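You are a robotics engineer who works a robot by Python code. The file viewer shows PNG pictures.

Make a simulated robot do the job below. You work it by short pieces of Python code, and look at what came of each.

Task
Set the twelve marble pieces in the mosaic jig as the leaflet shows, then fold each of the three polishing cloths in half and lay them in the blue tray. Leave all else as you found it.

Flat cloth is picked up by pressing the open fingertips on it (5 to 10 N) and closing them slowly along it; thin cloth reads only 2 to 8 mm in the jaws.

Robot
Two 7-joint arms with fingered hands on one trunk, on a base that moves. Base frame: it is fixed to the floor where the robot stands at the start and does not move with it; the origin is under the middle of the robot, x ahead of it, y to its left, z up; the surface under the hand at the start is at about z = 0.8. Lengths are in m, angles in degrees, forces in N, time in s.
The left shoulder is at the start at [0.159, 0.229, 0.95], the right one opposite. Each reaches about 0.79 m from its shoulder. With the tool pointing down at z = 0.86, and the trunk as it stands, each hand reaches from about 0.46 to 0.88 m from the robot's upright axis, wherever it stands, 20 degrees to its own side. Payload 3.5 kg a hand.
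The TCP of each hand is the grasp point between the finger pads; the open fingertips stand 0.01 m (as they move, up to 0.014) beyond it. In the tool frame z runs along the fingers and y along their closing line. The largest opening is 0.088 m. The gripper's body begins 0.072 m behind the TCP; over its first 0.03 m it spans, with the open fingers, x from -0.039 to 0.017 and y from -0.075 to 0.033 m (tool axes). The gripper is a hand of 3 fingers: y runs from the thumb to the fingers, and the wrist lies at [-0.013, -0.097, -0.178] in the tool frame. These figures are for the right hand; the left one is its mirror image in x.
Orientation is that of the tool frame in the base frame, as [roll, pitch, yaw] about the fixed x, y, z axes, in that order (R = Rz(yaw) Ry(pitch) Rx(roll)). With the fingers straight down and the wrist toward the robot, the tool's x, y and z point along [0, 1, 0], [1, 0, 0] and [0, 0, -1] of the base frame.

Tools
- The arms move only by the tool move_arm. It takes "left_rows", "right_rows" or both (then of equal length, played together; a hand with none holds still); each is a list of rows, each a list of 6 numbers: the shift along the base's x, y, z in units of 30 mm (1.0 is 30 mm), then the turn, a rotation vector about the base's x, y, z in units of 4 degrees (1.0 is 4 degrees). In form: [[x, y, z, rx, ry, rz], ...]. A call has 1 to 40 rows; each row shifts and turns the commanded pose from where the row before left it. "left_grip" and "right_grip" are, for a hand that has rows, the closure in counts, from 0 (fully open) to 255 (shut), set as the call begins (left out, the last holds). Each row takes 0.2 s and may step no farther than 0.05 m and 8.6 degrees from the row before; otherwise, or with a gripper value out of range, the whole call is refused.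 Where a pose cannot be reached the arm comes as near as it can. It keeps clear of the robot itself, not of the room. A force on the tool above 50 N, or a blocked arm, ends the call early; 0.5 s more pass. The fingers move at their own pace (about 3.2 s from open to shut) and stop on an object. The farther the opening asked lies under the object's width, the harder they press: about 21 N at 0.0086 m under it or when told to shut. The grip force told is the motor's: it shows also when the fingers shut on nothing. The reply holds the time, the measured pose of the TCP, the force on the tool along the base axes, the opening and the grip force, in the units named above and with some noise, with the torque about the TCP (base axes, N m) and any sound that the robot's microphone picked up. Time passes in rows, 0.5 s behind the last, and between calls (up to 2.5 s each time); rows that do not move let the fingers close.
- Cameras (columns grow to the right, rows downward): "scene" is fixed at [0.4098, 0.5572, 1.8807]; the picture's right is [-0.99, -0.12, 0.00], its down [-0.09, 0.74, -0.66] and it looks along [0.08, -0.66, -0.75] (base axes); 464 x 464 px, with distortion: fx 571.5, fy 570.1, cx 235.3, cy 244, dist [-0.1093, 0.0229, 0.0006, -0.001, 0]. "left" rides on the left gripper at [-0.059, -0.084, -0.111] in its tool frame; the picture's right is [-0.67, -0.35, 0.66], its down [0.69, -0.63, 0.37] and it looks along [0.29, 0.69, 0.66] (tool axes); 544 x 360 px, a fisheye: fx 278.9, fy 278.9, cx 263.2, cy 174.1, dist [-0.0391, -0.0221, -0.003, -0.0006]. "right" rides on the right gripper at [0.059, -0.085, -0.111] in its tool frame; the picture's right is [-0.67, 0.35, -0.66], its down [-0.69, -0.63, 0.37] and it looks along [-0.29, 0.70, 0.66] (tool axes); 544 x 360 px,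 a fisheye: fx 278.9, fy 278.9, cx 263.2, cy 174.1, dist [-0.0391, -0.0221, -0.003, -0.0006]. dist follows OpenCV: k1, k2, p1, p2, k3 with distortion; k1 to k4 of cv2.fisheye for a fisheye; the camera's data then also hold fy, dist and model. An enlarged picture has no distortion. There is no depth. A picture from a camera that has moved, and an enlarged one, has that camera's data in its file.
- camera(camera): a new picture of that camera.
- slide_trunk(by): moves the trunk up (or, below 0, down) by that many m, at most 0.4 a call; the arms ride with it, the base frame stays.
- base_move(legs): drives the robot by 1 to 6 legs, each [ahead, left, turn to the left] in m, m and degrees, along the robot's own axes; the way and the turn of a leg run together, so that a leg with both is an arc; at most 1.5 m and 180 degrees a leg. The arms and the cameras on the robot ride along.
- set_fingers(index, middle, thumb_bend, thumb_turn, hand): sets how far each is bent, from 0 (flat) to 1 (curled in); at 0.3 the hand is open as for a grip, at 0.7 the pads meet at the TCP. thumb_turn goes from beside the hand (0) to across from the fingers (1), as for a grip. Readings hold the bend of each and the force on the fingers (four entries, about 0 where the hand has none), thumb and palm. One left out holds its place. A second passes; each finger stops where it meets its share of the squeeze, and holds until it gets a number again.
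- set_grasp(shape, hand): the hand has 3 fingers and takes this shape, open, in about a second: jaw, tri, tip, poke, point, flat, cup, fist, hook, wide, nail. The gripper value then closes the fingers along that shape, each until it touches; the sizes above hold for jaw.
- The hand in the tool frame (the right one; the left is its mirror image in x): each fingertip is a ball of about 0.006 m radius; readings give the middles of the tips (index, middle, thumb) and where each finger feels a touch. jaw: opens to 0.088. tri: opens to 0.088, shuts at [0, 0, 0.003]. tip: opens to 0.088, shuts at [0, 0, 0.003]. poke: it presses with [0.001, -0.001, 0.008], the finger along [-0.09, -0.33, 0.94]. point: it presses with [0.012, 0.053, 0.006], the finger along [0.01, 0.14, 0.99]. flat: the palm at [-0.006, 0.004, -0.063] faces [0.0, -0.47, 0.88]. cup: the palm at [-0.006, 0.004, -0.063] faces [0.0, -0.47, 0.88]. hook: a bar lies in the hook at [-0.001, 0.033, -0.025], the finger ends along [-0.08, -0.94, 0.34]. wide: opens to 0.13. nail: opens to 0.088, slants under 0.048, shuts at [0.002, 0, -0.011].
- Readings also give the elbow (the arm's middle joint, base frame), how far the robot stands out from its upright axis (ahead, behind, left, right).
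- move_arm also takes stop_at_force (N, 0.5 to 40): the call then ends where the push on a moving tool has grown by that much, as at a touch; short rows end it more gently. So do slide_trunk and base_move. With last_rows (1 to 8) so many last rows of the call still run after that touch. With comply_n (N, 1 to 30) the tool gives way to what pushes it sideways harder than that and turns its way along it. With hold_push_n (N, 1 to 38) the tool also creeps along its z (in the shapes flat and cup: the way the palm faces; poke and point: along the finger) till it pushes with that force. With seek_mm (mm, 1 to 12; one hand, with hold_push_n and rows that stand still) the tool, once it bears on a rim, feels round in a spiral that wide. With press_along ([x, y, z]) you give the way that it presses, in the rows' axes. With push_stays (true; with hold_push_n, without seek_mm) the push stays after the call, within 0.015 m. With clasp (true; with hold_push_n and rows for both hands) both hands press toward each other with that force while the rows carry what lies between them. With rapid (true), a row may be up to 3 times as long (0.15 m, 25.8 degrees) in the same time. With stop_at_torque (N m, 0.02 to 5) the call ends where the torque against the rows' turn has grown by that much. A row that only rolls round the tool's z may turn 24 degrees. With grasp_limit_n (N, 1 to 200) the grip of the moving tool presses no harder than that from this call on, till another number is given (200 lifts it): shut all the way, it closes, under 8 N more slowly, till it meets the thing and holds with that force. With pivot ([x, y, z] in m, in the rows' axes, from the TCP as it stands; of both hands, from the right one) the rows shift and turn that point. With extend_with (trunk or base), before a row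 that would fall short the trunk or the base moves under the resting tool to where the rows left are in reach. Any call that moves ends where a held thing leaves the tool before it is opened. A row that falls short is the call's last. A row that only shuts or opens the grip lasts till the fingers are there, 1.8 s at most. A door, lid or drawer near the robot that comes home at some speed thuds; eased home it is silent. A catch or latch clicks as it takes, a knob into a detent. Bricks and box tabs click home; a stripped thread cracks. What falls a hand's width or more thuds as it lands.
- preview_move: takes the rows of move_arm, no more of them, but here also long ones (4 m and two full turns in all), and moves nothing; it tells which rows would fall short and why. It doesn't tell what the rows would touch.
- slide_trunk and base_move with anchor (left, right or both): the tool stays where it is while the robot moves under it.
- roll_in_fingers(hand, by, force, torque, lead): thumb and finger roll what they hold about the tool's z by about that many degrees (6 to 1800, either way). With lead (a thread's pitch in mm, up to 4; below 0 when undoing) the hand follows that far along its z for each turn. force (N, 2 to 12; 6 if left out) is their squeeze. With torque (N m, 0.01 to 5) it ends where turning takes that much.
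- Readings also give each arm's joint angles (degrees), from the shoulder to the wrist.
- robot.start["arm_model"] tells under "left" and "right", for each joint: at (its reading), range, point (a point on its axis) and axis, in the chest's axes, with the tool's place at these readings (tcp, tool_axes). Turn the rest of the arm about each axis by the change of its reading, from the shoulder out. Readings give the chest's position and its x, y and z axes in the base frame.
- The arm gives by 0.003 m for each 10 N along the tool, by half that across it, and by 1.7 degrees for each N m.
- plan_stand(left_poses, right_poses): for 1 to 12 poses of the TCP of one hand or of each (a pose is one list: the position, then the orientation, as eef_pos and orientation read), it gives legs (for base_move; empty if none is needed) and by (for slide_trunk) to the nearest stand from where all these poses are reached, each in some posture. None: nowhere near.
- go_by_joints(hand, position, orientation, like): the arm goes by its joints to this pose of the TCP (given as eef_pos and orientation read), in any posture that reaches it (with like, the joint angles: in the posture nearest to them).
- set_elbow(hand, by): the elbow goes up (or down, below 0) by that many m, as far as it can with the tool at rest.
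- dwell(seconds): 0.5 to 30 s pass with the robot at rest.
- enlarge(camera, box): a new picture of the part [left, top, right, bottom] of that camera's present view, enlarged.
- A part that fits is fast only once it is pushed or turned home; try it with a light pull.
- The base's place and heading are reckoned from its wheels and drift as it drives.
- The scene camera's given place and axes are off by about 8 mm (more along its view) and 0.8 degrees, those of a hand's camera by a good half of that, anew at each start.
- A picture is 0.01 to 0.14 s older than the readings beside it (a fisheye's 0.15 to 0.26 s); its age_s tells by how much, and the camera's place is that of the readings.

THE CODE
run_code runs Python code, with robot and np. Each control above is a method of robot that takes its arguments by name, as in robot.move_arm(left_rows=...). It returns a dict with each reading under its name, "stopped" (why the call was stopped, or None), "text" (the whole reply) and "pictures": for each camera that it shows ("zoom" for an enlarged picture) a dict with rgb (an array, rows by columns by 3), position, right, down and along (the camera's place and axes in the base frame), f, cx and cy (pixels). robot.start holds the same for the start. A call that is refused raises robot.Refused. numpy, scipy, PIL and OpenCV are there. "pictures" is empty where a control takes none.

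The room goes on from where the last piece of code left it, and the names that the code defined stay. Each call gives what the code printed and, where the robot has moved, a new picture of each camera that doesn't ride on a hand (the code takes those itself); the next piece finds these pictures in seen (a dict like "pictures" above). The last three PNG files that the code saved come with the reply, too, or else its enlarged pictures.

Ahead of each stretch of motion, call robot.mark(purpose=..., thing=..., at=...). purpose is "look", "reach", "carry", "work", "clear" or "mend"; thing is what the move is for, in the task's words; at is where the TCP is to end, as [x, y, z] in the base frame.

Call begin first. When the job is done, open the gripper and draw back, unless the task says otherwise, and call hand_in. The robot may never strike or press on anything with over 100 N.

Request:
begin()

```text
The code runs in /workdir/runs/start0.
t: 0.0
left_eef_pos: [0.4794, 0.0173, 0.9851]
left_orientation: [-180.0, 0.0, 90.1]
left_force: [0.0, 0.0, 0.0]
left_ft_torque: [0.0, 0.0, 0.0]
left_grip_width: 0.0876
left_gripper_force: 0.0
left_shape: jaw
left_bend: [0.3, 0.3, 0.3, 0.97]
left_finger forces: [0.0, 0.1, 0.0, 0.0, 0.1, 0.0]
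left_fingertips: [[-0.0055, 0.0491, 0.0018], [0.0087, 0.0501, 0.0022], [0.0004, -0.0498, 0.0013]]
left_joint angles: [157.5, 55.8, -83.9, 114.8, 132.3, -107.8, 126.7]
left_elbow: [0.362, 0.318, 1.156]
right_eef_pos: [0.4499, -0.3539, 0.9346]
right_orientation: [-179.9, -0.3, 89.9]
right_force: [0.0, 0.0, 0.0]
right_ft_torque: [0.0, 0.0, 0.0]
right_grip_width: 0.0876
right_gripper_force: 0.2
right_shape: jaw
right_bend: [0.3, 0.3, 0.3, 0.97]
right_finger forces: [0.0, 0.0, 0.0, 0.1, 0.0, 0.0]
right_fingertips: [[0.0051, 0.0491, 0.002], [-0.0086, 0.0499, 0.0029], [0.0004, -0.0502, 0.0002]]
right_joint angles: [83.3, 139.3, -37.3, 131.1, -84.3, 67.9, -166.3]
right_elbow: [0.084, -0.476, 1.093]
trunk travel left (down, up): [-0.041, 0.413]
robot x, y, heading: [-0.0017, -0.0001, 0.1]
stands out: [0.54, 0.25, 0.37, 0.56]
chest position: [0.1042, -0.001, 0.9363]
chest axes: [[0.9004, 0.0005, -0.4351], [0.0, 1.0, 0.0011], [0.4351, -0.001, 0.9004]]
at 0 s; pictures: scene
```

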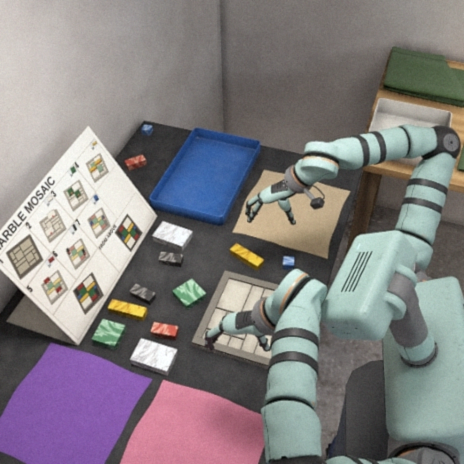

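```python
print(robot.start.keys())
for k,v in robot.start.items():
    if k not in('pictures',): print(k, v)
print({k:{kk:(vv if kk!='rgb' else vv.shape) for kk,vv in v.items()} for k,v in robot.start['pictures'].items()})
from PIL import Image
def sv(p,n): Image.fromarray(p['rgb']).save(n)
r=robot.enlarge(camera='scene',box=[0,115,170,350]); sv(r['pictures']['zoom'],'a.png'); print({k:(v if k!='rgb' else v.shape) for k,v in r['pictures']['zoom'].items()})
r=robot.camera(camera='left'); sv(r['pictures']['left'],'b.png')
r=robot.camera(camera='right'); sv(r['pictures']['right'],'c.png')
```

```text
dict_keys(['stopped', 'text', 't', 'left_eef_pos', 'left_orientation', 'left_force', 'left_ft_torque', 'left_grip_width', 'left_gripper_force', 'left_shape', 'left_bend', 'left_finger forces', 'left_fingertips', 'left_joint angles', 'left_elbow', 'right_eef_pos', 'right_orientation', 'right_force', 'right_ft_torque', 'right_grip_width', 'right_gripper_force', 'right_shape', 'right_bend', 'right_finger forces', 'right_fingertips', 'right_joint angles', 'right_elbow', 'trunk travel left (down, up)', 'robot x, y, heading', 'stands out', 'chest position', 'chest axes', 'pictures', 'arm_model'])
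stopped None
text t: 0.0
left_eef_pos: [0.4794, 0.0173, 0.9851]
left_orientation: [-180.0, 0.0, 90.1]
left_force: [0.0, 0.0, 0.0]
left_ft_torque: [0.0, 0.0, 0.0]
left_grip_width: 0.0876
left_gripper_force: 0.0
left_shape: jaw
left_bend: [0.3, 0.3, 0.3, 0.97]
left_finger forces: [0.0, 0.1, 0.0, 0.0, 0.1, 0.0]
left_fingertips: [[-0.0055, 0.0491, 0.0018], [0.0087, 0.0501, 0.0022], [0.0004, -0.0498, 0.0013]]
left_joint angles: [157.5, 55.8, -83.9, 114.8, 132.3, -107.8, 126.7]
left_elbow: [0.362, 0.318, 1.156]
right_eef_pos: [0.4499, -0.3539, 0.9346]
right_orientation: [-179.9, -0.3, 89.9]
right_force: [0.0, 0.0, 0.0]
right_ft_torque: [0.0, 0.0, 0.0]
right_grip_width: 0.0876
right_gripper_force: 0.2
right_shape: jaw
right_bend: [0.3, 0.3, 0.3, 0.97]
right_finger forces: [0.0, 0.0, 0.0, 0.1, 0.0, 0.0]
right_fingertips: [[0.0051, 0.0491, 0.002], [-0.0086, 0.0499, 0.0029], [0.0004, -0.0502, 0.0002]]
right_joint angles: [83.3, 139.3, -37.3, 131.1, -84.3, 67.9, -166.3]
right_elbow: [0.084, -0.476, 1.093]
trunk travel left (down, up): [-0.041, 0.413]
robot x, y, heading: [-0.0017, -0.0001, 0.1]
stands out: [0.54, 0.25, 0.37, 0.56]
chest position: [0.1042, -0.001, 0.9363]
chest axes: [[0.9004, 0.0005, -0.4351], [0.0, 1.0, 0.0011], [0.4351, -0.001, 0.9004]]
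t 0.0
left_eef_pos [0.4794, 0.0173, 0.9851]
left_orientation [-180.0, 0.0, 90.1]
left_force [0.0, 0.0, 0.0]
left_ft_torque [0.0, 0.0, 0.0]
left_grip_width 0.0876
left_gripper_force 0.0
left_shape jaw
left_bend [0.3, 0.3, 0.3, 0.97]
left_finger forces [0.0, 0.1, 0.0, 0.0, 0.1, 0.0]
left_fingertips [[-0.0055, 0.0491, 0.0018], [0.0087, 0.0501, 0.0022], [0.0004, -0.0498, 0.0013]]
left_joint angles [157.5, 55.8, -83.9, 114.8, 132.3, -107.8, 126.7]
left_elbow [0.362, 0.318, 1.156]
right_eef_pos [0.4499, -0.3539, 0.9346]
right_orientation [-179.9, -0.3, 89.9]
right_force [0.0, 0.0, 0.0]
right_ft_torque [0.0, 0.0, 0.0]
right_grip_width 0.0876
right_gripper_force 0.2
right_shape jaw
right_bend [0.3, 0.3, 0.3, 0.97]
right_finger forces [0.0, 0.0, 0.0, 0.1, 0.0, 0.0]
right_fingertips [[0.0051, 0.0491, 0.002], [-0.0086, 0.0499, 0.0029], [0.0004, -0.0502, 0.0002]]
right_joint angles [83.3, 139.3, -37.3, 131.1, -84.3, 67.9, -166.3]
right_elbow [0.084, -0.476, 1.093]
trunk travel left (down, up) [-0.041, 0.413]
robot x, y, heading [-0.0017, -0.0001, 0.1]
stands out [0.54, 0.25, 0.37, 0.56]
chest position [0.1042, -0.001, 0.9363]
chest axes [[0.9004, 0.0005, -0.4351], [0.0, 1.0, 0.0011], [0.4351, -0.001, 0.9004]]
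arm_model {'left': {'at': [157.46, 55.82, -83.94, 114.81, 132.31, -107.82, 126.65], 'range': [[-66.0, 170.0], [-23.0, 147.0], [-147.0, 147.0], [2.0, 144.0], [-164.0, 164.0], [-164.0, 164.0], [-172.0, 172.0]], 'point': [[0.0358, 0.174, -0.0003], [0.0433, 0.2301, 0.0363], [0.07, 0.2648, 0.1153], [0.1364, 0.3191, 0.31], [0.1459, 0.2266, 0.3335], [0.1462, 0.0323, 0.3254], [0.1953, 0.0323, 0.3005]], 'axis': [[0.0008, -0.9556, -0.2946], [-0.9252, -0.1125, 0.3623], [-0.2959, -0.3839, -0.8747], [0.9451, 0.0151, -0.3263], [-0.0015, 0.9991, 0.0416], [-0.7609, 0.5158, -0.3936], [-0.8914, 0.0005, 0.4532]], 'slides': [False, False, False, False, False, False, False], 'tcp': [0.3114, 0.0195, 0.2082], 'tool_axes': [[-0.0004, 1.0, -0.002], [0.8984, 0.0013, 0.4392], [0.4392, -0.0016, -0.8984]]}, 'right': {'at': [83.26, 139.27, -37.27, 131.09, -84.3, 67.85, -166.3], 'range': [[-66.0, 170.0], [-23.0, 147.0], [-147.0, 147.0], [2.0, 144.0], [-164.0, 164.0], [-164.0, 164.0], [-172.0, 172.0]], 'point': [[0.0356, -0.172, 0.0001], [0.0553, -0.2342, 0.017], [0.0075, -0.3056, 0.0449], [-0.0868, -0.4748, 0.1329], [-0.0137, -0.4525, 0.1909], [0.1417, -0.3649, 0.268], [0.1907, -0.3648, 0.243]], 'axis': [[-0.0017, -0.955, 0.2965], [-0.1135, -0.2944, -0.9489], [-0.5292, -0.7904, 0.3085], [-0.6004, 0.6057, 0.5221], [0.7997, 0.4509, 0.3965], [0.3525, 0.8425, -0.4074], [0.8909, 0.0013, -0.4543]], 'slides': [False, False, False, False, False, False, False], 'tcp': [0.3067, -0.3519, 0.1506], 'tool_axes': [[0.0, 1.0, 0.0029], [0.8989, -0.0013, 0.4381], [0.4381, 0.0026, -0.8989]]}}
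{'scene': {'position': array([0.4098, 0.5572, 1.8807]), 'right': array([-0.9924, -0.1227,  0.    ]), 'down': array([-0.0919,  0.7439, -0.6619]), 'along': array([ 0.0812, -0.6569, -0.7496]), 'f': 571.5, 'cx': 235.3, 'cy': 244.0, 'fy': 570.1, 'dist': array([-0.1093,  0.0229,  0.0006, -0.001 ,  0.    ]), 'model': 'radial', 'age_s': 0.077, 'rgb': (464, 464, 3)}, 'right': {'position': array([ 0.3656, -0.2959,  1.0459]), 'right': array([ 0.3486, -0.6737,  0.6517]), 'down': array([-0.6315, -0.6825, -0.3679]), 'along': array([ 0.6927, -0.2833, -0.6634]), 'f': 278.9, 'cx': 263.2, 'cy': 174.1, 'fy': 278.9, 'dist': array([-0.0391, -0.0221, -0.003 , -0.0006]), 'model': 'fisheye', 'age_s': 0.252, 'rgb': (360, 544, 3)}, 'left': {'position': array([ 0.3943, -0.0428,  1.0963]), 'right': array([-0.3484, -0.6698, -0.6558]), 'down': array([-0.6302,  0.6853, -0.3651]), 'along': array([ 0.6939,  0.2861, -0.6608]), 'f': 278.9, 'cx': 263.2, 'cy': 174.1, 'fy': 278.9, 'dist': array([-0.0391, -0.0221, -0.003 , -0.0006]), 'model': 'fisheye', 'age_s': 0.21, 'rgb': (360, 544, 3)}}
{'position': array([0.4098, 0.5572, 1.8807]), 'right': array([-0.9924, -0.1227,  0.    ]), 'down': array([-0.0919,  0.7439, -0.6619]), 'along': array([ 0.0812, -0.6569, -0.7496]), 'f': 1100.6, 'cx': 494.1, 'cy': 255.1, 'age_s': 0.077, 'rgb': (464, 464, 3)}
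at 0 s; pictures: a.png, b.png, c.png
```

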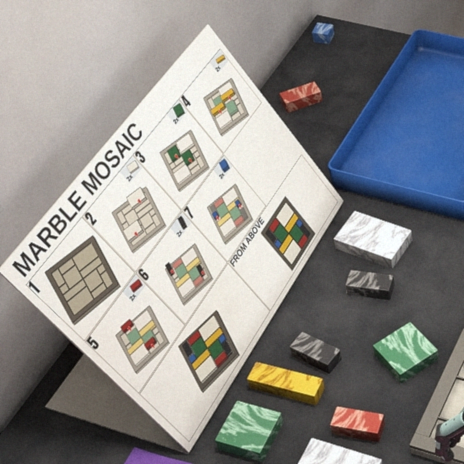

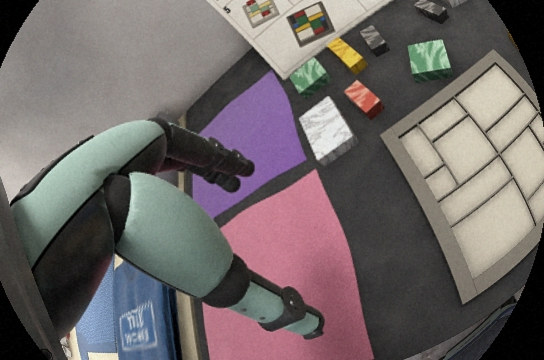

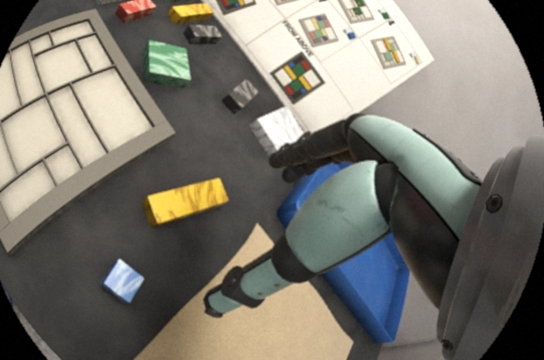

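```python
import cv2
def zoom(cam,box,name=None,scale=1):
    r=robot.enlarge(camera=cam,box=box); p=r['pictures']['zoom']
    if name:
        im=Image.fromarray(p['rgb'])
        if scale!=1: im=im.resize((int(im.width*scale),int(im.height*scale)),Image.LANCZOS)
        im.save(name)
    return p
z1=zoom('scene',[0,190,90,280],'a.png',2)
z2=zoom('scene',[50,140,140,230],'b.png',2)
z3=zoom('scene',[30,235,120,325],'c.png',2)
```

```text
at 0 s; pictures: a.png, b.png, c.png
```

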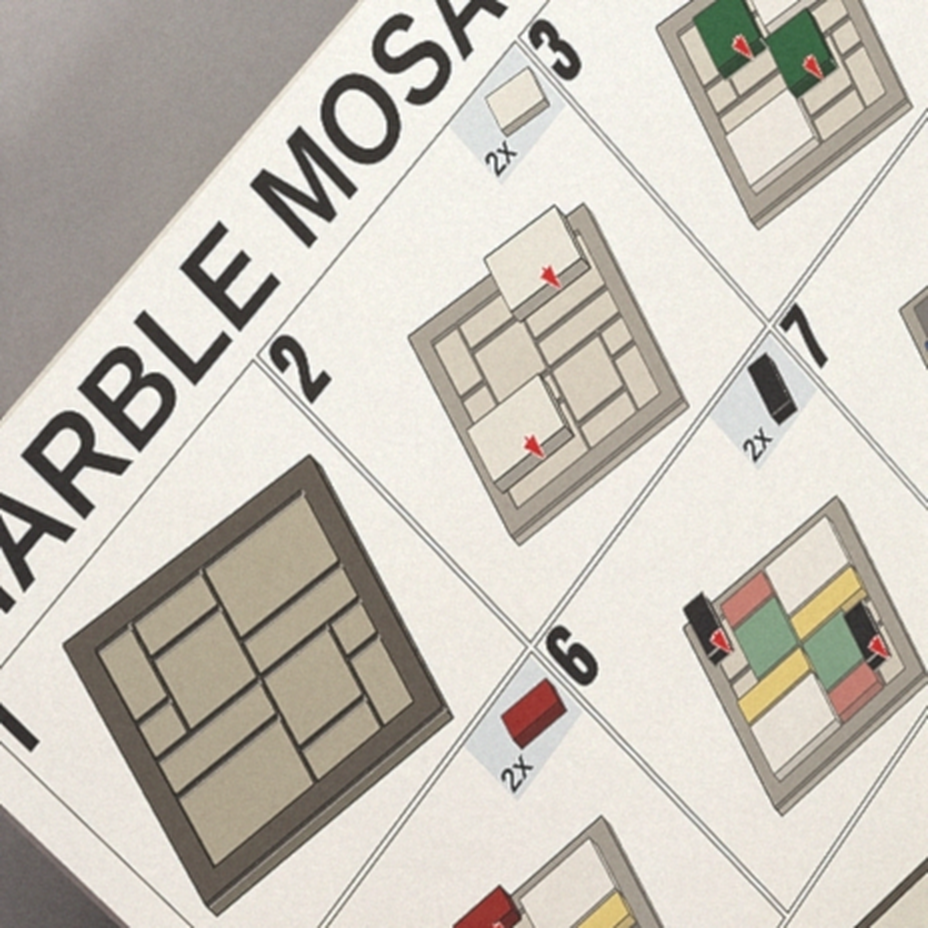

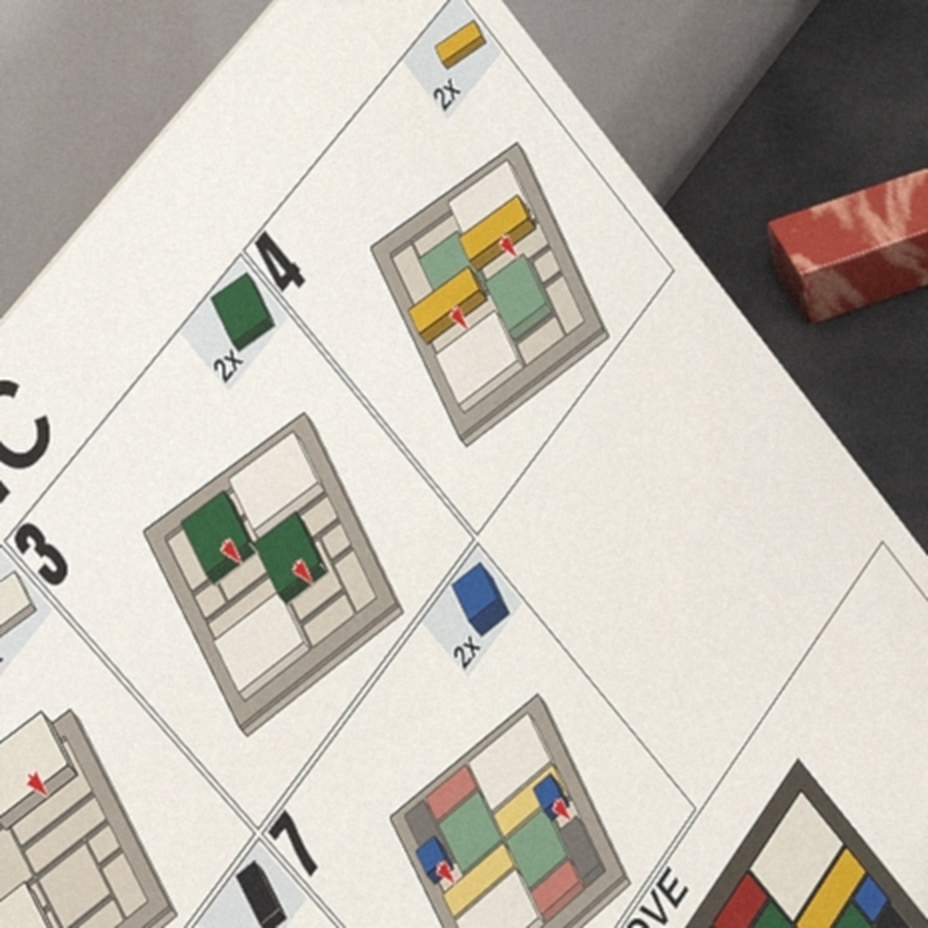

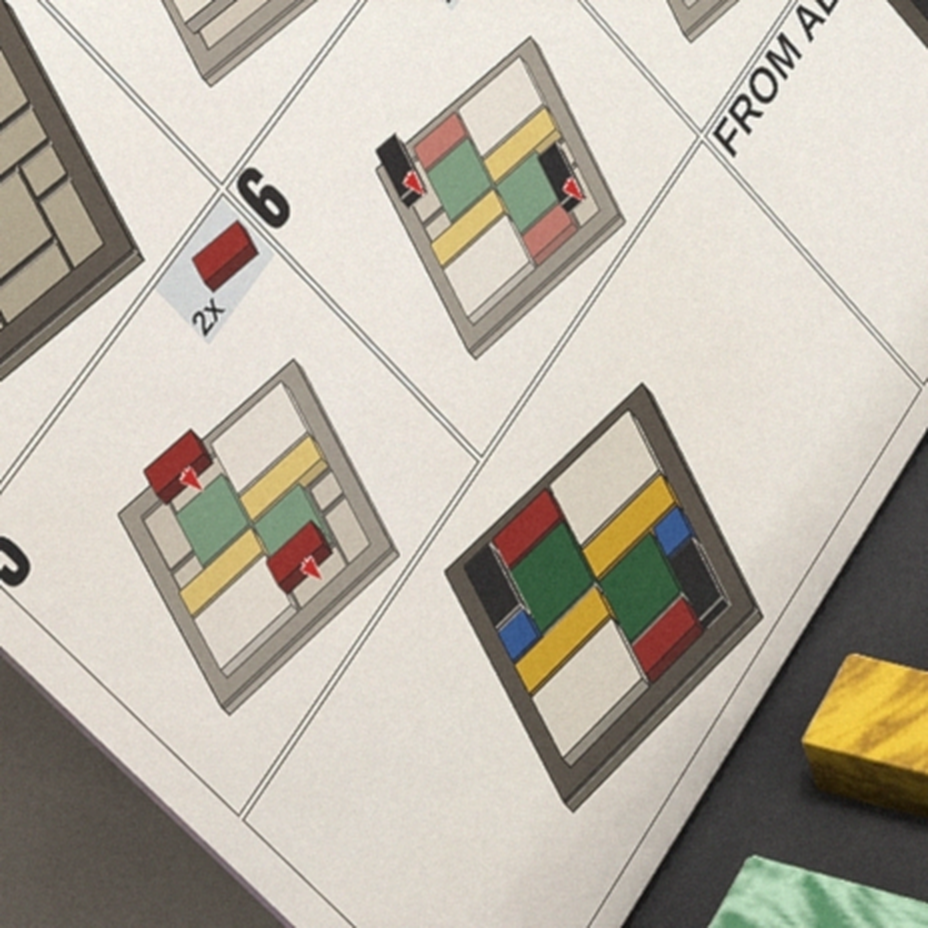

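```python
z1=zoom('scene',[95,195,165,265],'a.png',2)
z2=zoom('scene',[180,255,300,375],'b.png',2)
z3=zoom('scene',[85,210,250,375],'c.png',2)
```

```text
at 0 s; pictures: a.png, b.png, c.png
```

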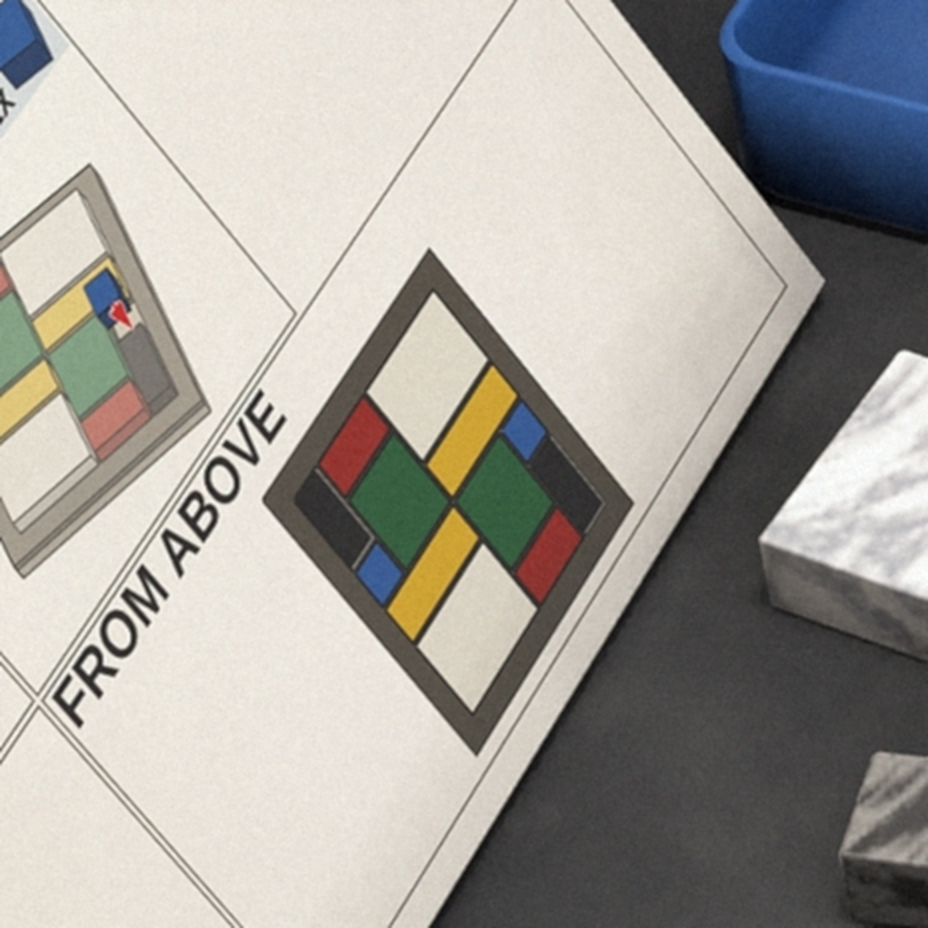

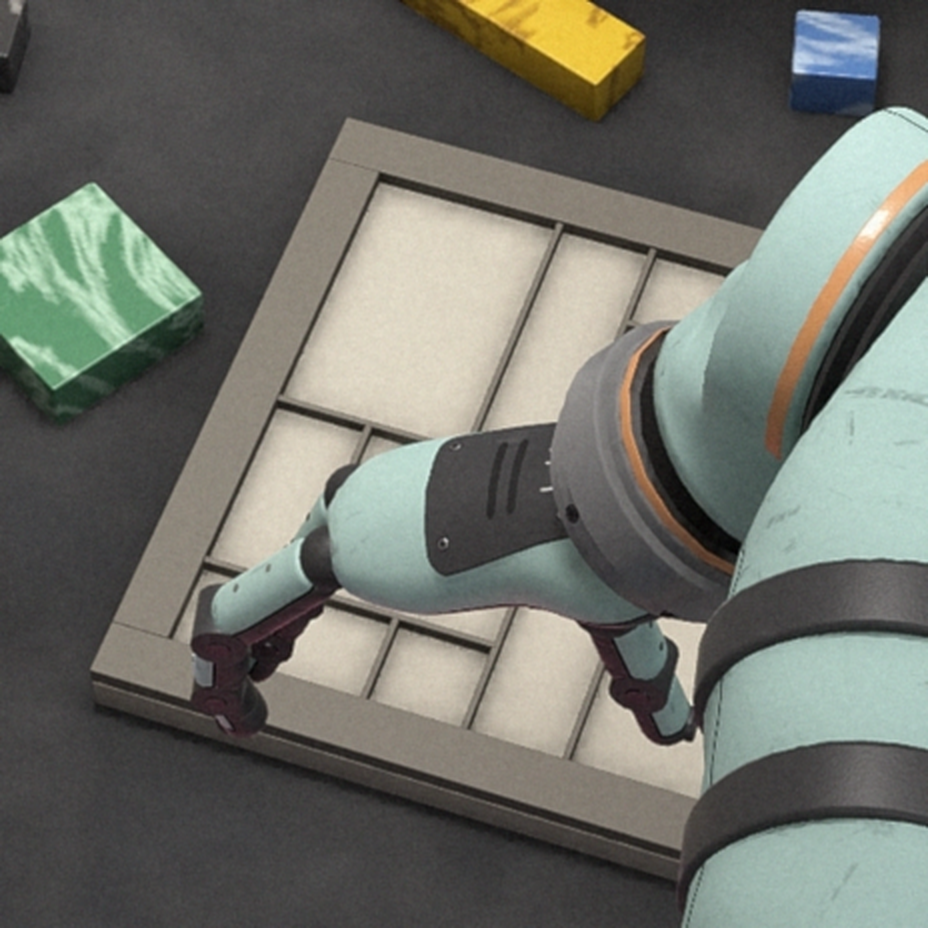

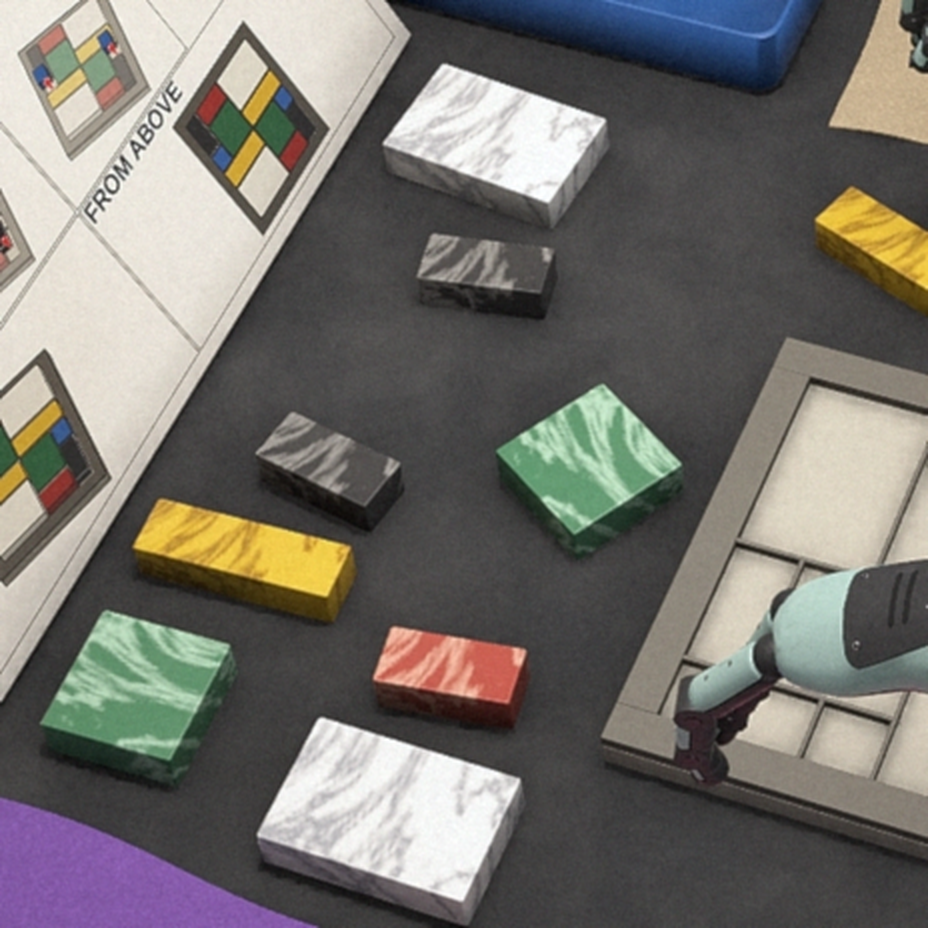

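```python
from scipy.spatial.transform import Rotation as Rot
def Rcam(p):
    R=np.array([p['right'],p['down'],p['along']],float)
    U,S,Vt=np.linalg.svd(R); return U@Vt
def proj(p,X):
    X=np.asarray(X,float); sh=X.shape[:-1]
    Xc=(X.reshape(-1,3)-np.array(p['position']))@Rcam(p).T
    fx=p['f']; fy=p.get('fy',fx)
    m=p.get('model')
    if m=='fisheye':
        r=np.hypot(Xc[:,0],Xc[:,1]); th=np.arctan2(r,Xc[:,2]); k=p['dist']
        td=th*(1+k[0]*th**2+k[1]*th**4+k[2]*th**6+k[3]*th**8)
        td=np.where(th>1.35,10,td)
        x=Xc[:,0]/np.maximum(r,1e-9)*td; y=Xc[:,1]/np.maximum(r,1e-9)*td
    else:
        z=np.where(Xc[:,2]>1e-6,Xc[:,2],1e-6)
        x=Xc[:,0]/z; y=Xc[:,1]/z
        if m=='radial':
            k1,k2,p1,p2,k3=p['dist']; r2=x*x+y*y; d=1+k1*r2+k2*r2**2+k3*r2**3
            x,y=x*d+2*p1*x*y+p2*(r2+2*x*x), y*d+p1*(r2+2*y*y)+2*p2*x*y
    return np.stack([fx*x+p['cx'],fy*y+p['cy']],-1).reshape(sh+(2,))
def ray(p,uv):
    uv=np.asarray(uv,float).reshape(-1,2)
    fx=p['f']; fy=p.get('fy',fx); m=p.get('model')
    x=(uv[:,0]-p['cx'])/fx; y=(uv[:,1]-p['cy'])/fy
    if m=='fisheye':
        td=np.hypot(x,y); th=td.copy(); k=p['dist']
        for i in range(30): th=td/(1+k[0]*th**2+k[1]*th**4+k[2]*th**6+k[3]*th**8)
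        s=np.sin(th)/np.maximum(td,1e-9); d=np.stack([x*s,y*s,np.cos(th)],-1)
    else:
        if m=='radial':
            k1,k2,p1,p2,k3=p['dist']; x0,y0=x.copy(),y.copy()
            for i in range(30):
                r2=x*x+y*y; dd=1+k1*r2+k2*r2**2+k3*r2**3
                x,y=(x0-2*p1*x*y-p2*(r2+2*x*x))/dd,(y0-p1*(r2+2*y*y)-2*p2*x*y)/dd
        d=np.stack([x,y,np.ones_like(x)],-1); d/=np.linalg.norm(d,axis=1)[:,None]
    return d@Rcam(p)
def bp(p,uv,z):
    d=ray(p,uv); o=np.array(p['position']); t=(z-o[2])/d[:,2]
    return o+d*t[:,None]
def ortho(p,xr,yr,z,res):
    # picture: up=+x, left=+y
    xs=np.arange(xr[1],xr[0],-res); ys=np.arange(yr[1],yr[0],-res)
    X,Y=np.meshgrid(xs,ys,indexing='ij')
    uv=proj(p,np.stack([X,Y,np.full_like(X,z)],-1)).astype(np.float32)
    return cv2.remap(p['rgb'],uv[...,0],uv[...,1],cv2.INTER_CUBIC)
def grid(im,xr,yr,res,step):
    im=im.copy()
    for x in np.arange(np.ceil(xr[0]/step)*step,xr[1],step):
        v=int(round((xr[1]-x)/res)); 
        ov=im.copy(); cv2.line(ov,(0,v),(im.shape[1],v),(0,255,255),1); im=cv2.addWeighted(ov,.35,im,.65,0); cv2.putText(im,'%.3g'%x,(2,v-2),0,0.4,(255,255,0),1)
    for y in np.arange(np.ceil(yr[0]/step)*step,yr[1],step):
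        u=int(round((yr[1]-y)/res)); ov=im.copy(); cv2.line(ov,(u,0),(u,im.shape[0]),(0,255,255),1); im=cv2.addWeighted(ov,.35,im,.65,0); cv2.putText(im,'%.3g'%(round(y,4)),(u+2,12),0,0.4,(255,255,0),1)
    return im
S0=robot.camera(camera='scene')['pictures']['scene']
xr=(0.0,1.1); yr=(-1.2,0.55)
im=ortho(S0,xr,yr,0.8,0.0013)
Image.fromarray(grid(im,xr,yr,0.0013,0.1)).save('a.png')
L0=robot.camera(camera='left')['pictures']['left']; R0=robot.camera(camera='right')['pictures']['right']
xr=(0.25,0.9); yr=(-0.45,0.35)
Image.fromarray(grid(ortho(L0,xr,yr,0.8,0.0008),xr,yr,0.0008,0.05)).save('b.png')
Image.fromarray(grid(ortho(R0,xr,yr,0.8,0.0008),xr,yr,0.0008,0.05)).save('c.png')
```

```text
at 0 s; pictures: a.png, b.png, c.png
```

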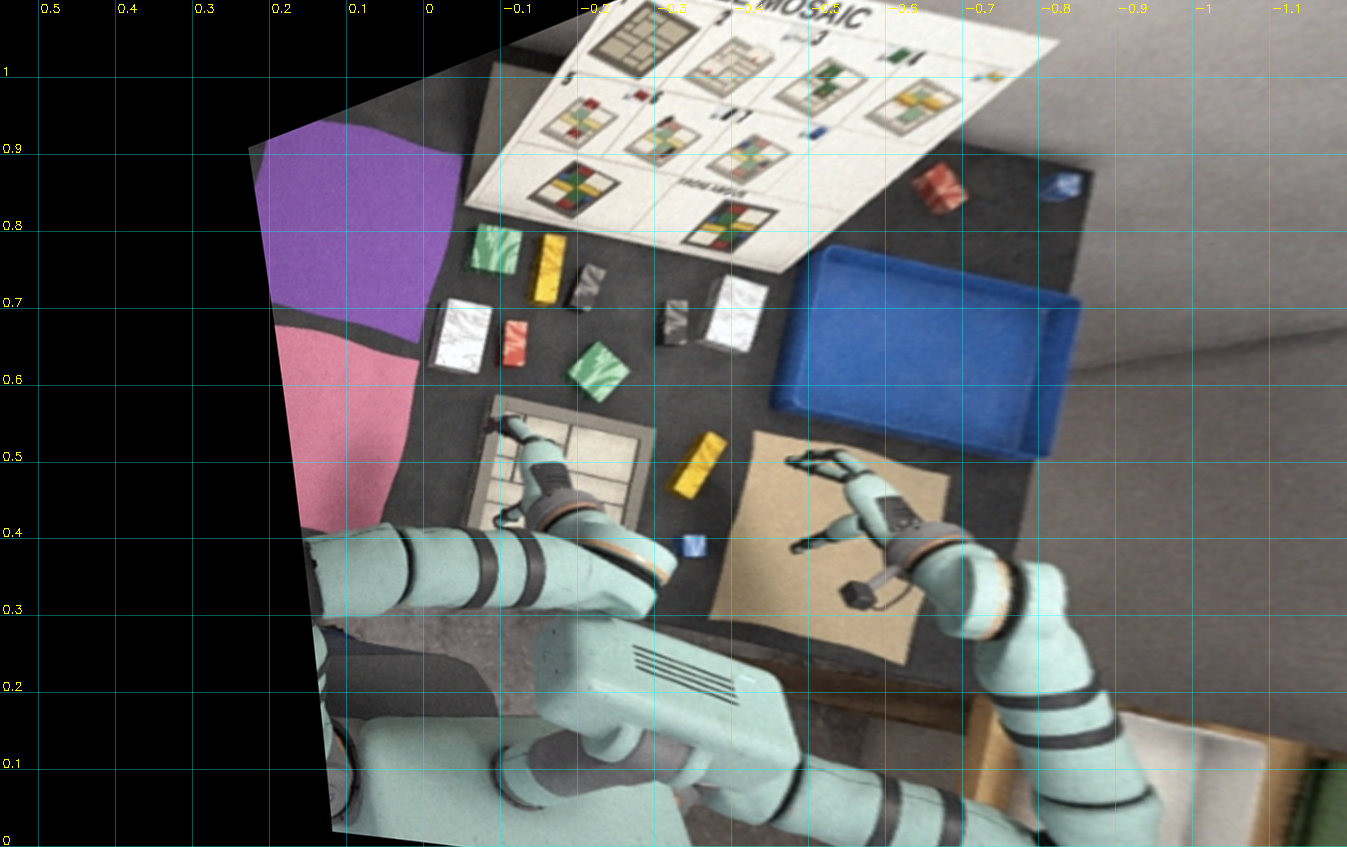

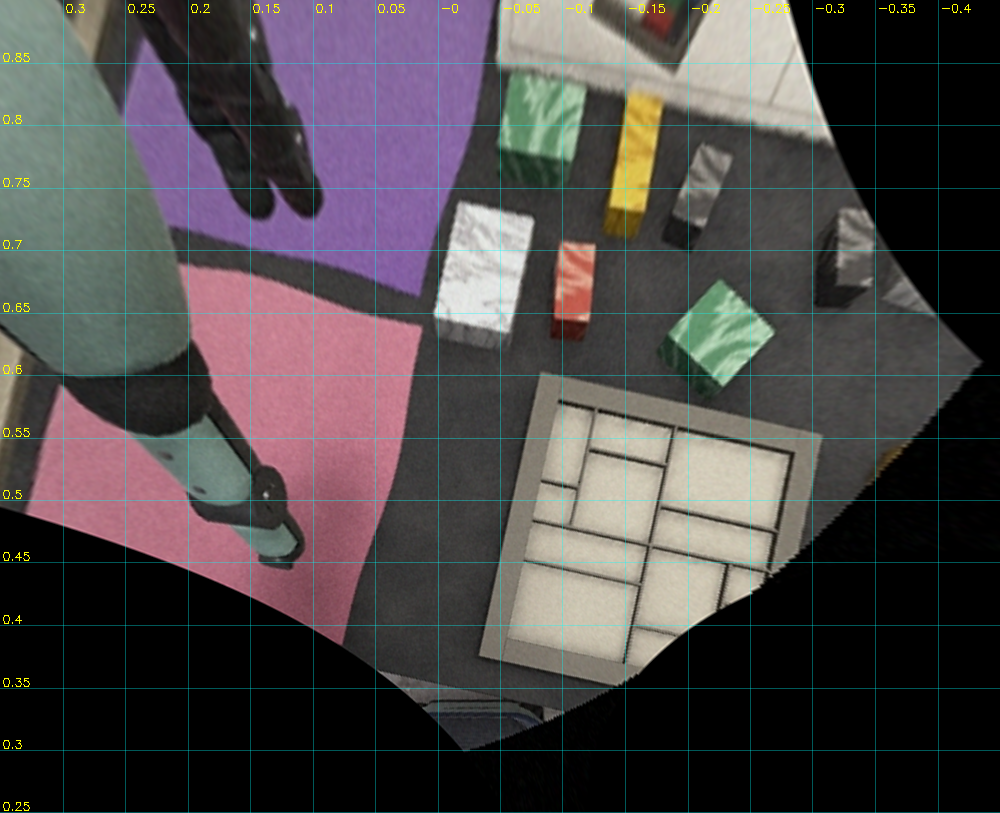

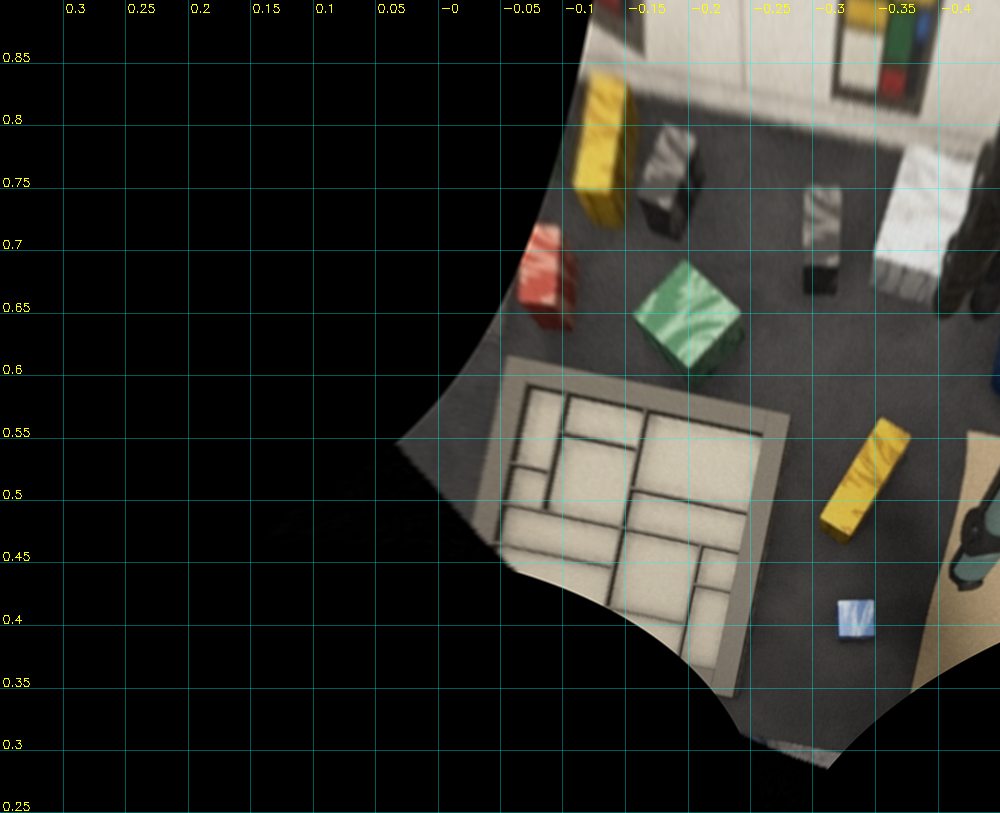

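```python
zl=zoom('left',[370,40,544,200],'a.png',2)
print({k:(v if k!='rgb' else v.shape) for k,v in zl.items()})
zr=zoom('right',[0,0,200,200],'b.png',2)
print({k:(v if k!='rgb' else v.shape) for k,v in zr.items()})
zr2=zoom('right',[90,170,240,320],'c.png',2)
```

```text
{'position': array([ 0.3943, -0.0428,  1.0963]), 'right': array([-0.3484, -0.6698, -0.6558]), 'down': array([-0.6302,  0.6853, -0.3651]), 'along': array([ 0.6939,  0.2861, -0.6608]), 'f': 233.6, 'cx': 42.9, 'cy': 500.7, 'age_s': 0.21, 'rgb': (544, 544, 3)}
{'position': array([ 0.3656, -0.2959,  1.0459]), 'right': array([ 0.3486, -0.6737,  0.6517]), 'down': array([-0.6315, -0.6825, -0.3679]), 'along': array([ 0.6927, -0.2833, -0.6634]), 'f': 236.2, 'cx': 506.3, 'cy': 506.3, 'age_s': 0.252, 'rgb': (544, 544, 3)}
at 0 s; pictures: a.png, b.png, c.png
```

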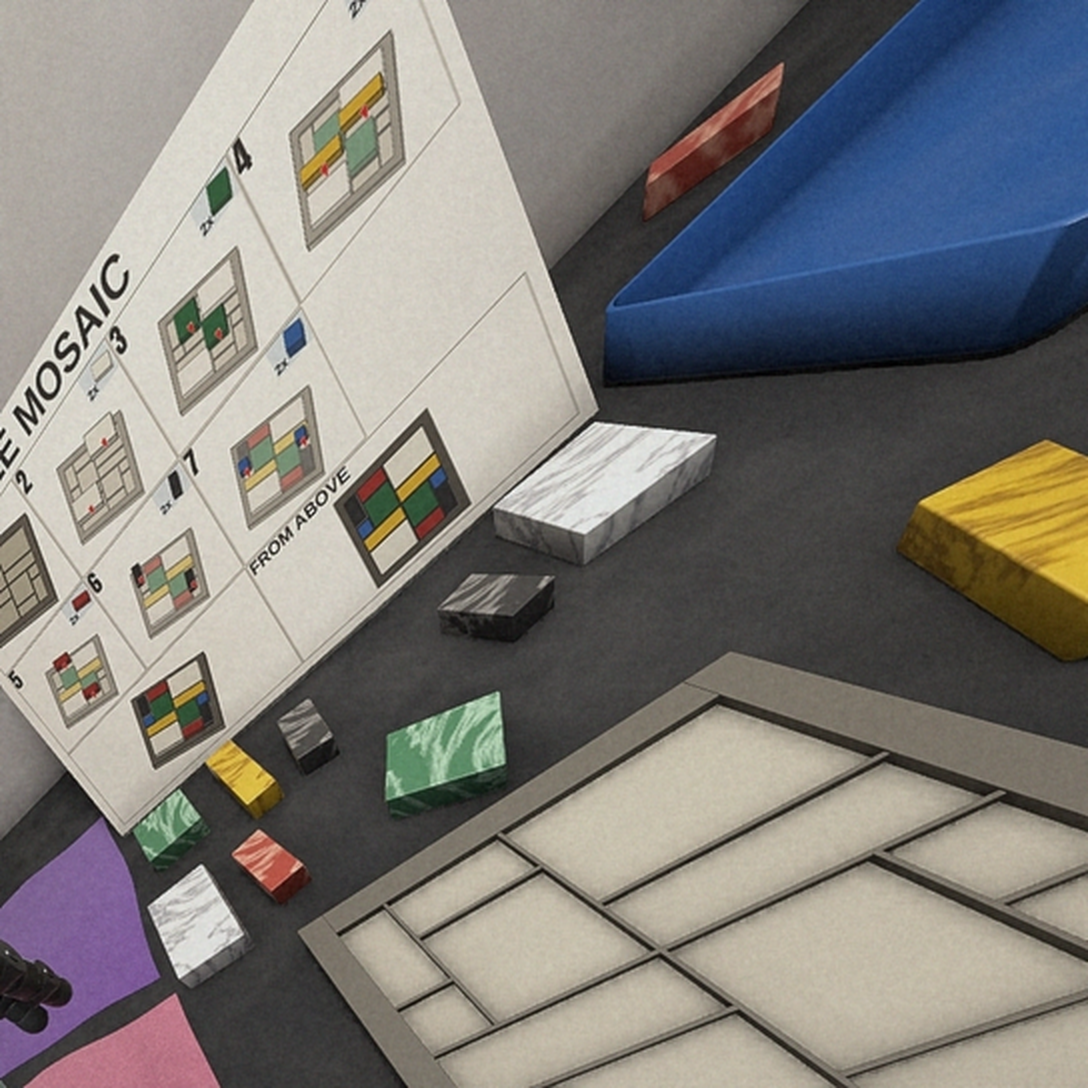

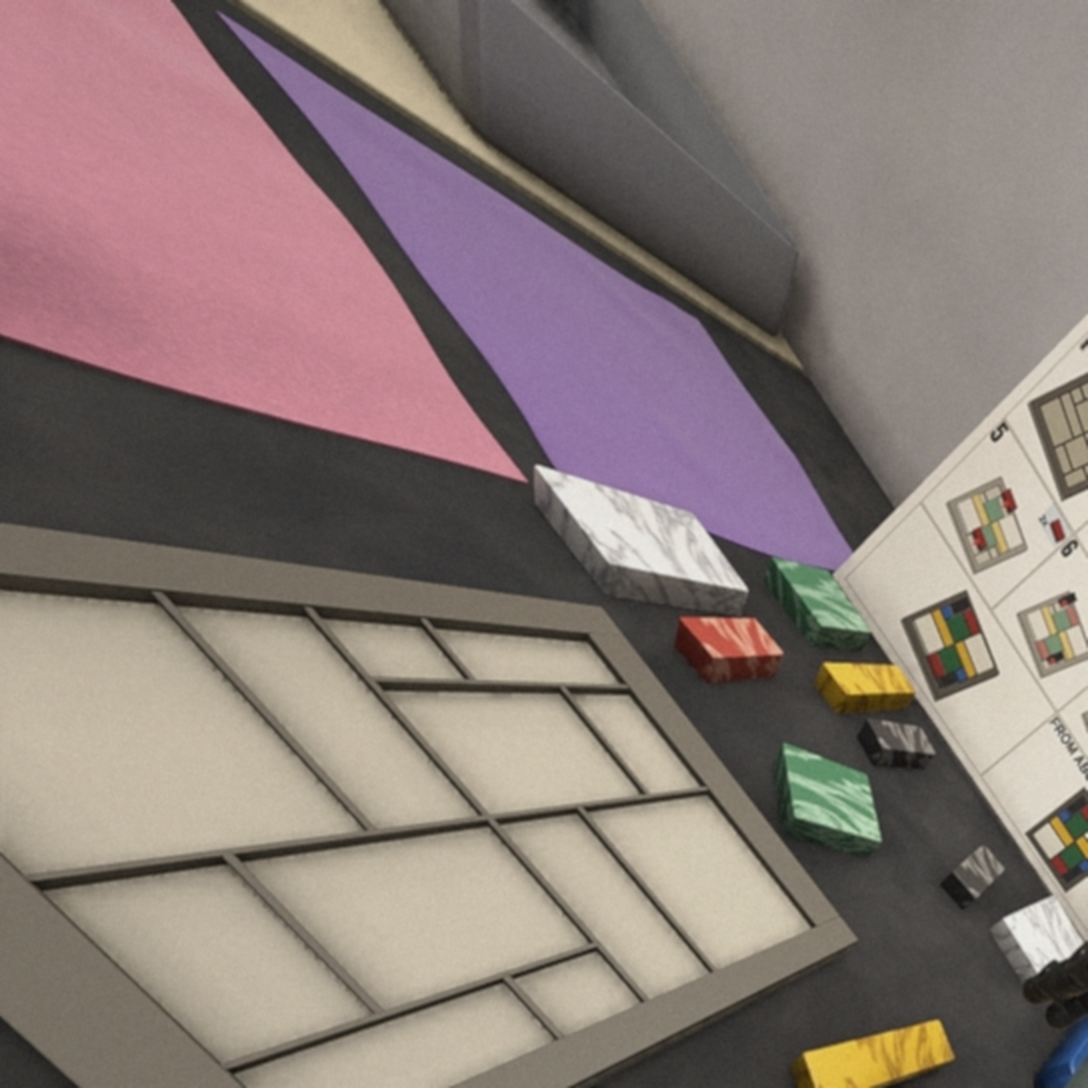

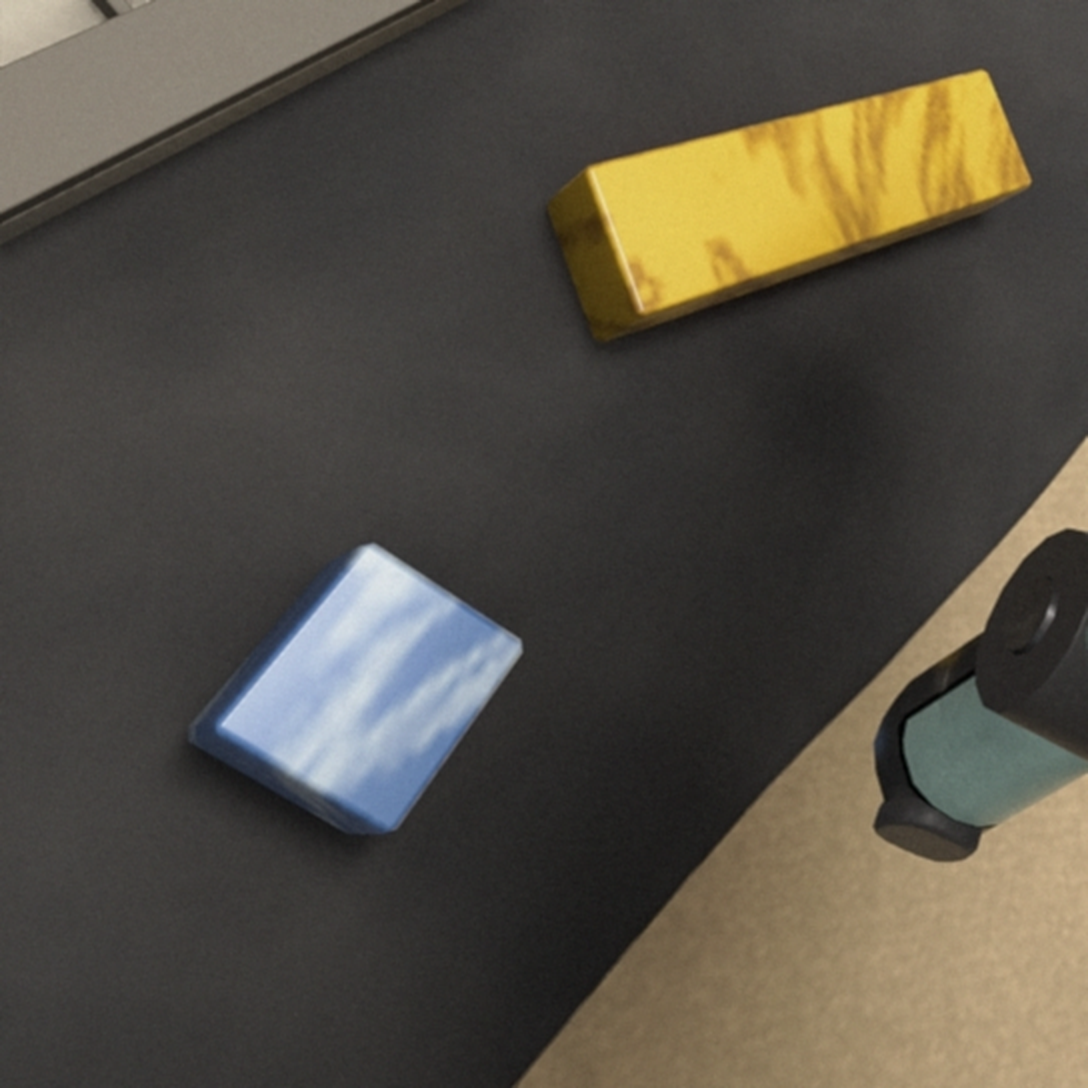

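```python
SZ={'scene':(464,464),'left':(544,360),'right':(544,360)}
def cam(c): return robot.camera(camera=c)['pictures'][c]
def shot(c,base,pts,margin=4,minsz=None):
    "enlarged picture covering the world points"
    uv=proj(base,np.array(pts)); W,H=SZ[c]
    lo=uv.min(0)-margin; hi=uv.max(0)+margin
    s=max(hi-lo); 
    if minsz: s=max(s,minsz)
    s=min(s,H)
    m=(lo+hi)/2; lo=m-s/2
    lo=np.clip(lo,0,[W-s,H-s]); hi=lo+s
    return robot.enlarge(camera=c,box=[int(lo[0]),int(lo[1]),int(hi[0]),int(hi[1])])['pictures']['zoom']
def tiles(c,box,size,ov=0.15):
    out=[]; W,H=SZ[c]
    l,t,r,b=max(box[0],0),max(box[1],0),min(box[2],W),min(box[3],H)
    nx=max(1,int(np.ceil((r-l-size)/(size*(1-ov))))+1); ny=max(1,int(np.ceil((b-t-size)/(size*(1-ov))))+1)
    for x in (np.linspace(l,r-size,nx) if nx>1 else [min(max((l+r-size)/2,0),W-size)]):
        for y in (np.linspace(t,b-size,ny) if ny>1 else [min(max((t+b-size)/2,0),H-size)]):
            try: out.append(robot.enlarge(camera=c,box=[int(x),int(y),int(x+size),int(y+size)])['pictures']['zoom'])
            except robot.Refused as e: print('ref',x,y,e)
    return out
def sample(ps,X):
    best=np.zeros(X.shape[:-1]); out=np.zeros(X.shape[:-1]+(3,),np.uint8)
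    for p in ps:
        uv=proj(p,X).astype(np.float32); h,w=p['rgb'].shape[:2]
        ok=(uv[...,0]>1)&(uv[...,0]<w-2)&(uv[...,1]>1)&(uv[...,1]<h-2)&(((X-np.array(p['position']))@np.array(p['along']))>0)
        sc=ok*p['f']*(0.1 if p.get('model') else 1)
        m=sc>best
        if m.any():
            im=cv2.remap(p['rgb'],uv[...,0],uv[...,1],cv2.INTER_CUBIC); out[m]=im[m]; best[m]=sc[m]
    return out
def orthos(ps,c,yaw,half,z,res):
    "top view centred at c, turned by yaw (deg): up=+x', left=+y'"
    if np.isscalar(half): half=(half,half)
    a=np.arange(half[0],-half[0]-1e-9,-res); b=np.arange(half[1],-half[1]-1e-9,-res)
    A,B=np.meshgrid(a,b,indexing='ij'); t=np.radians(yaw)
    X=np.stack([c[0]+A*np.cos(t)-B*np.sin(t),c[1]+A*np.sin(t)+B*np.cos(t),np.full_like(A,z)],-1)
    return sample(ps,X)
import time
t0=time.time()
TL0=tiles('left',[280,20,544,320],70)
TR0=tiles('right',[0,0,320,320],70)
TS0=tiles('scene',[80,110,320,380],70)
print(time.time()-t0,len(TL0),len(TR0),len(TS0))
for n,T in zip('abc',(TL0,TR0,TS0)):
    Image.fromarray(orthos(T,(0.47,-0.16),-11.5,0.14,0.815,0.00025)).save(n+'.png')
```

```text
31.769226551055908 25 36 20
at 0 s; pictures: a.png, b.png, c.png
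```

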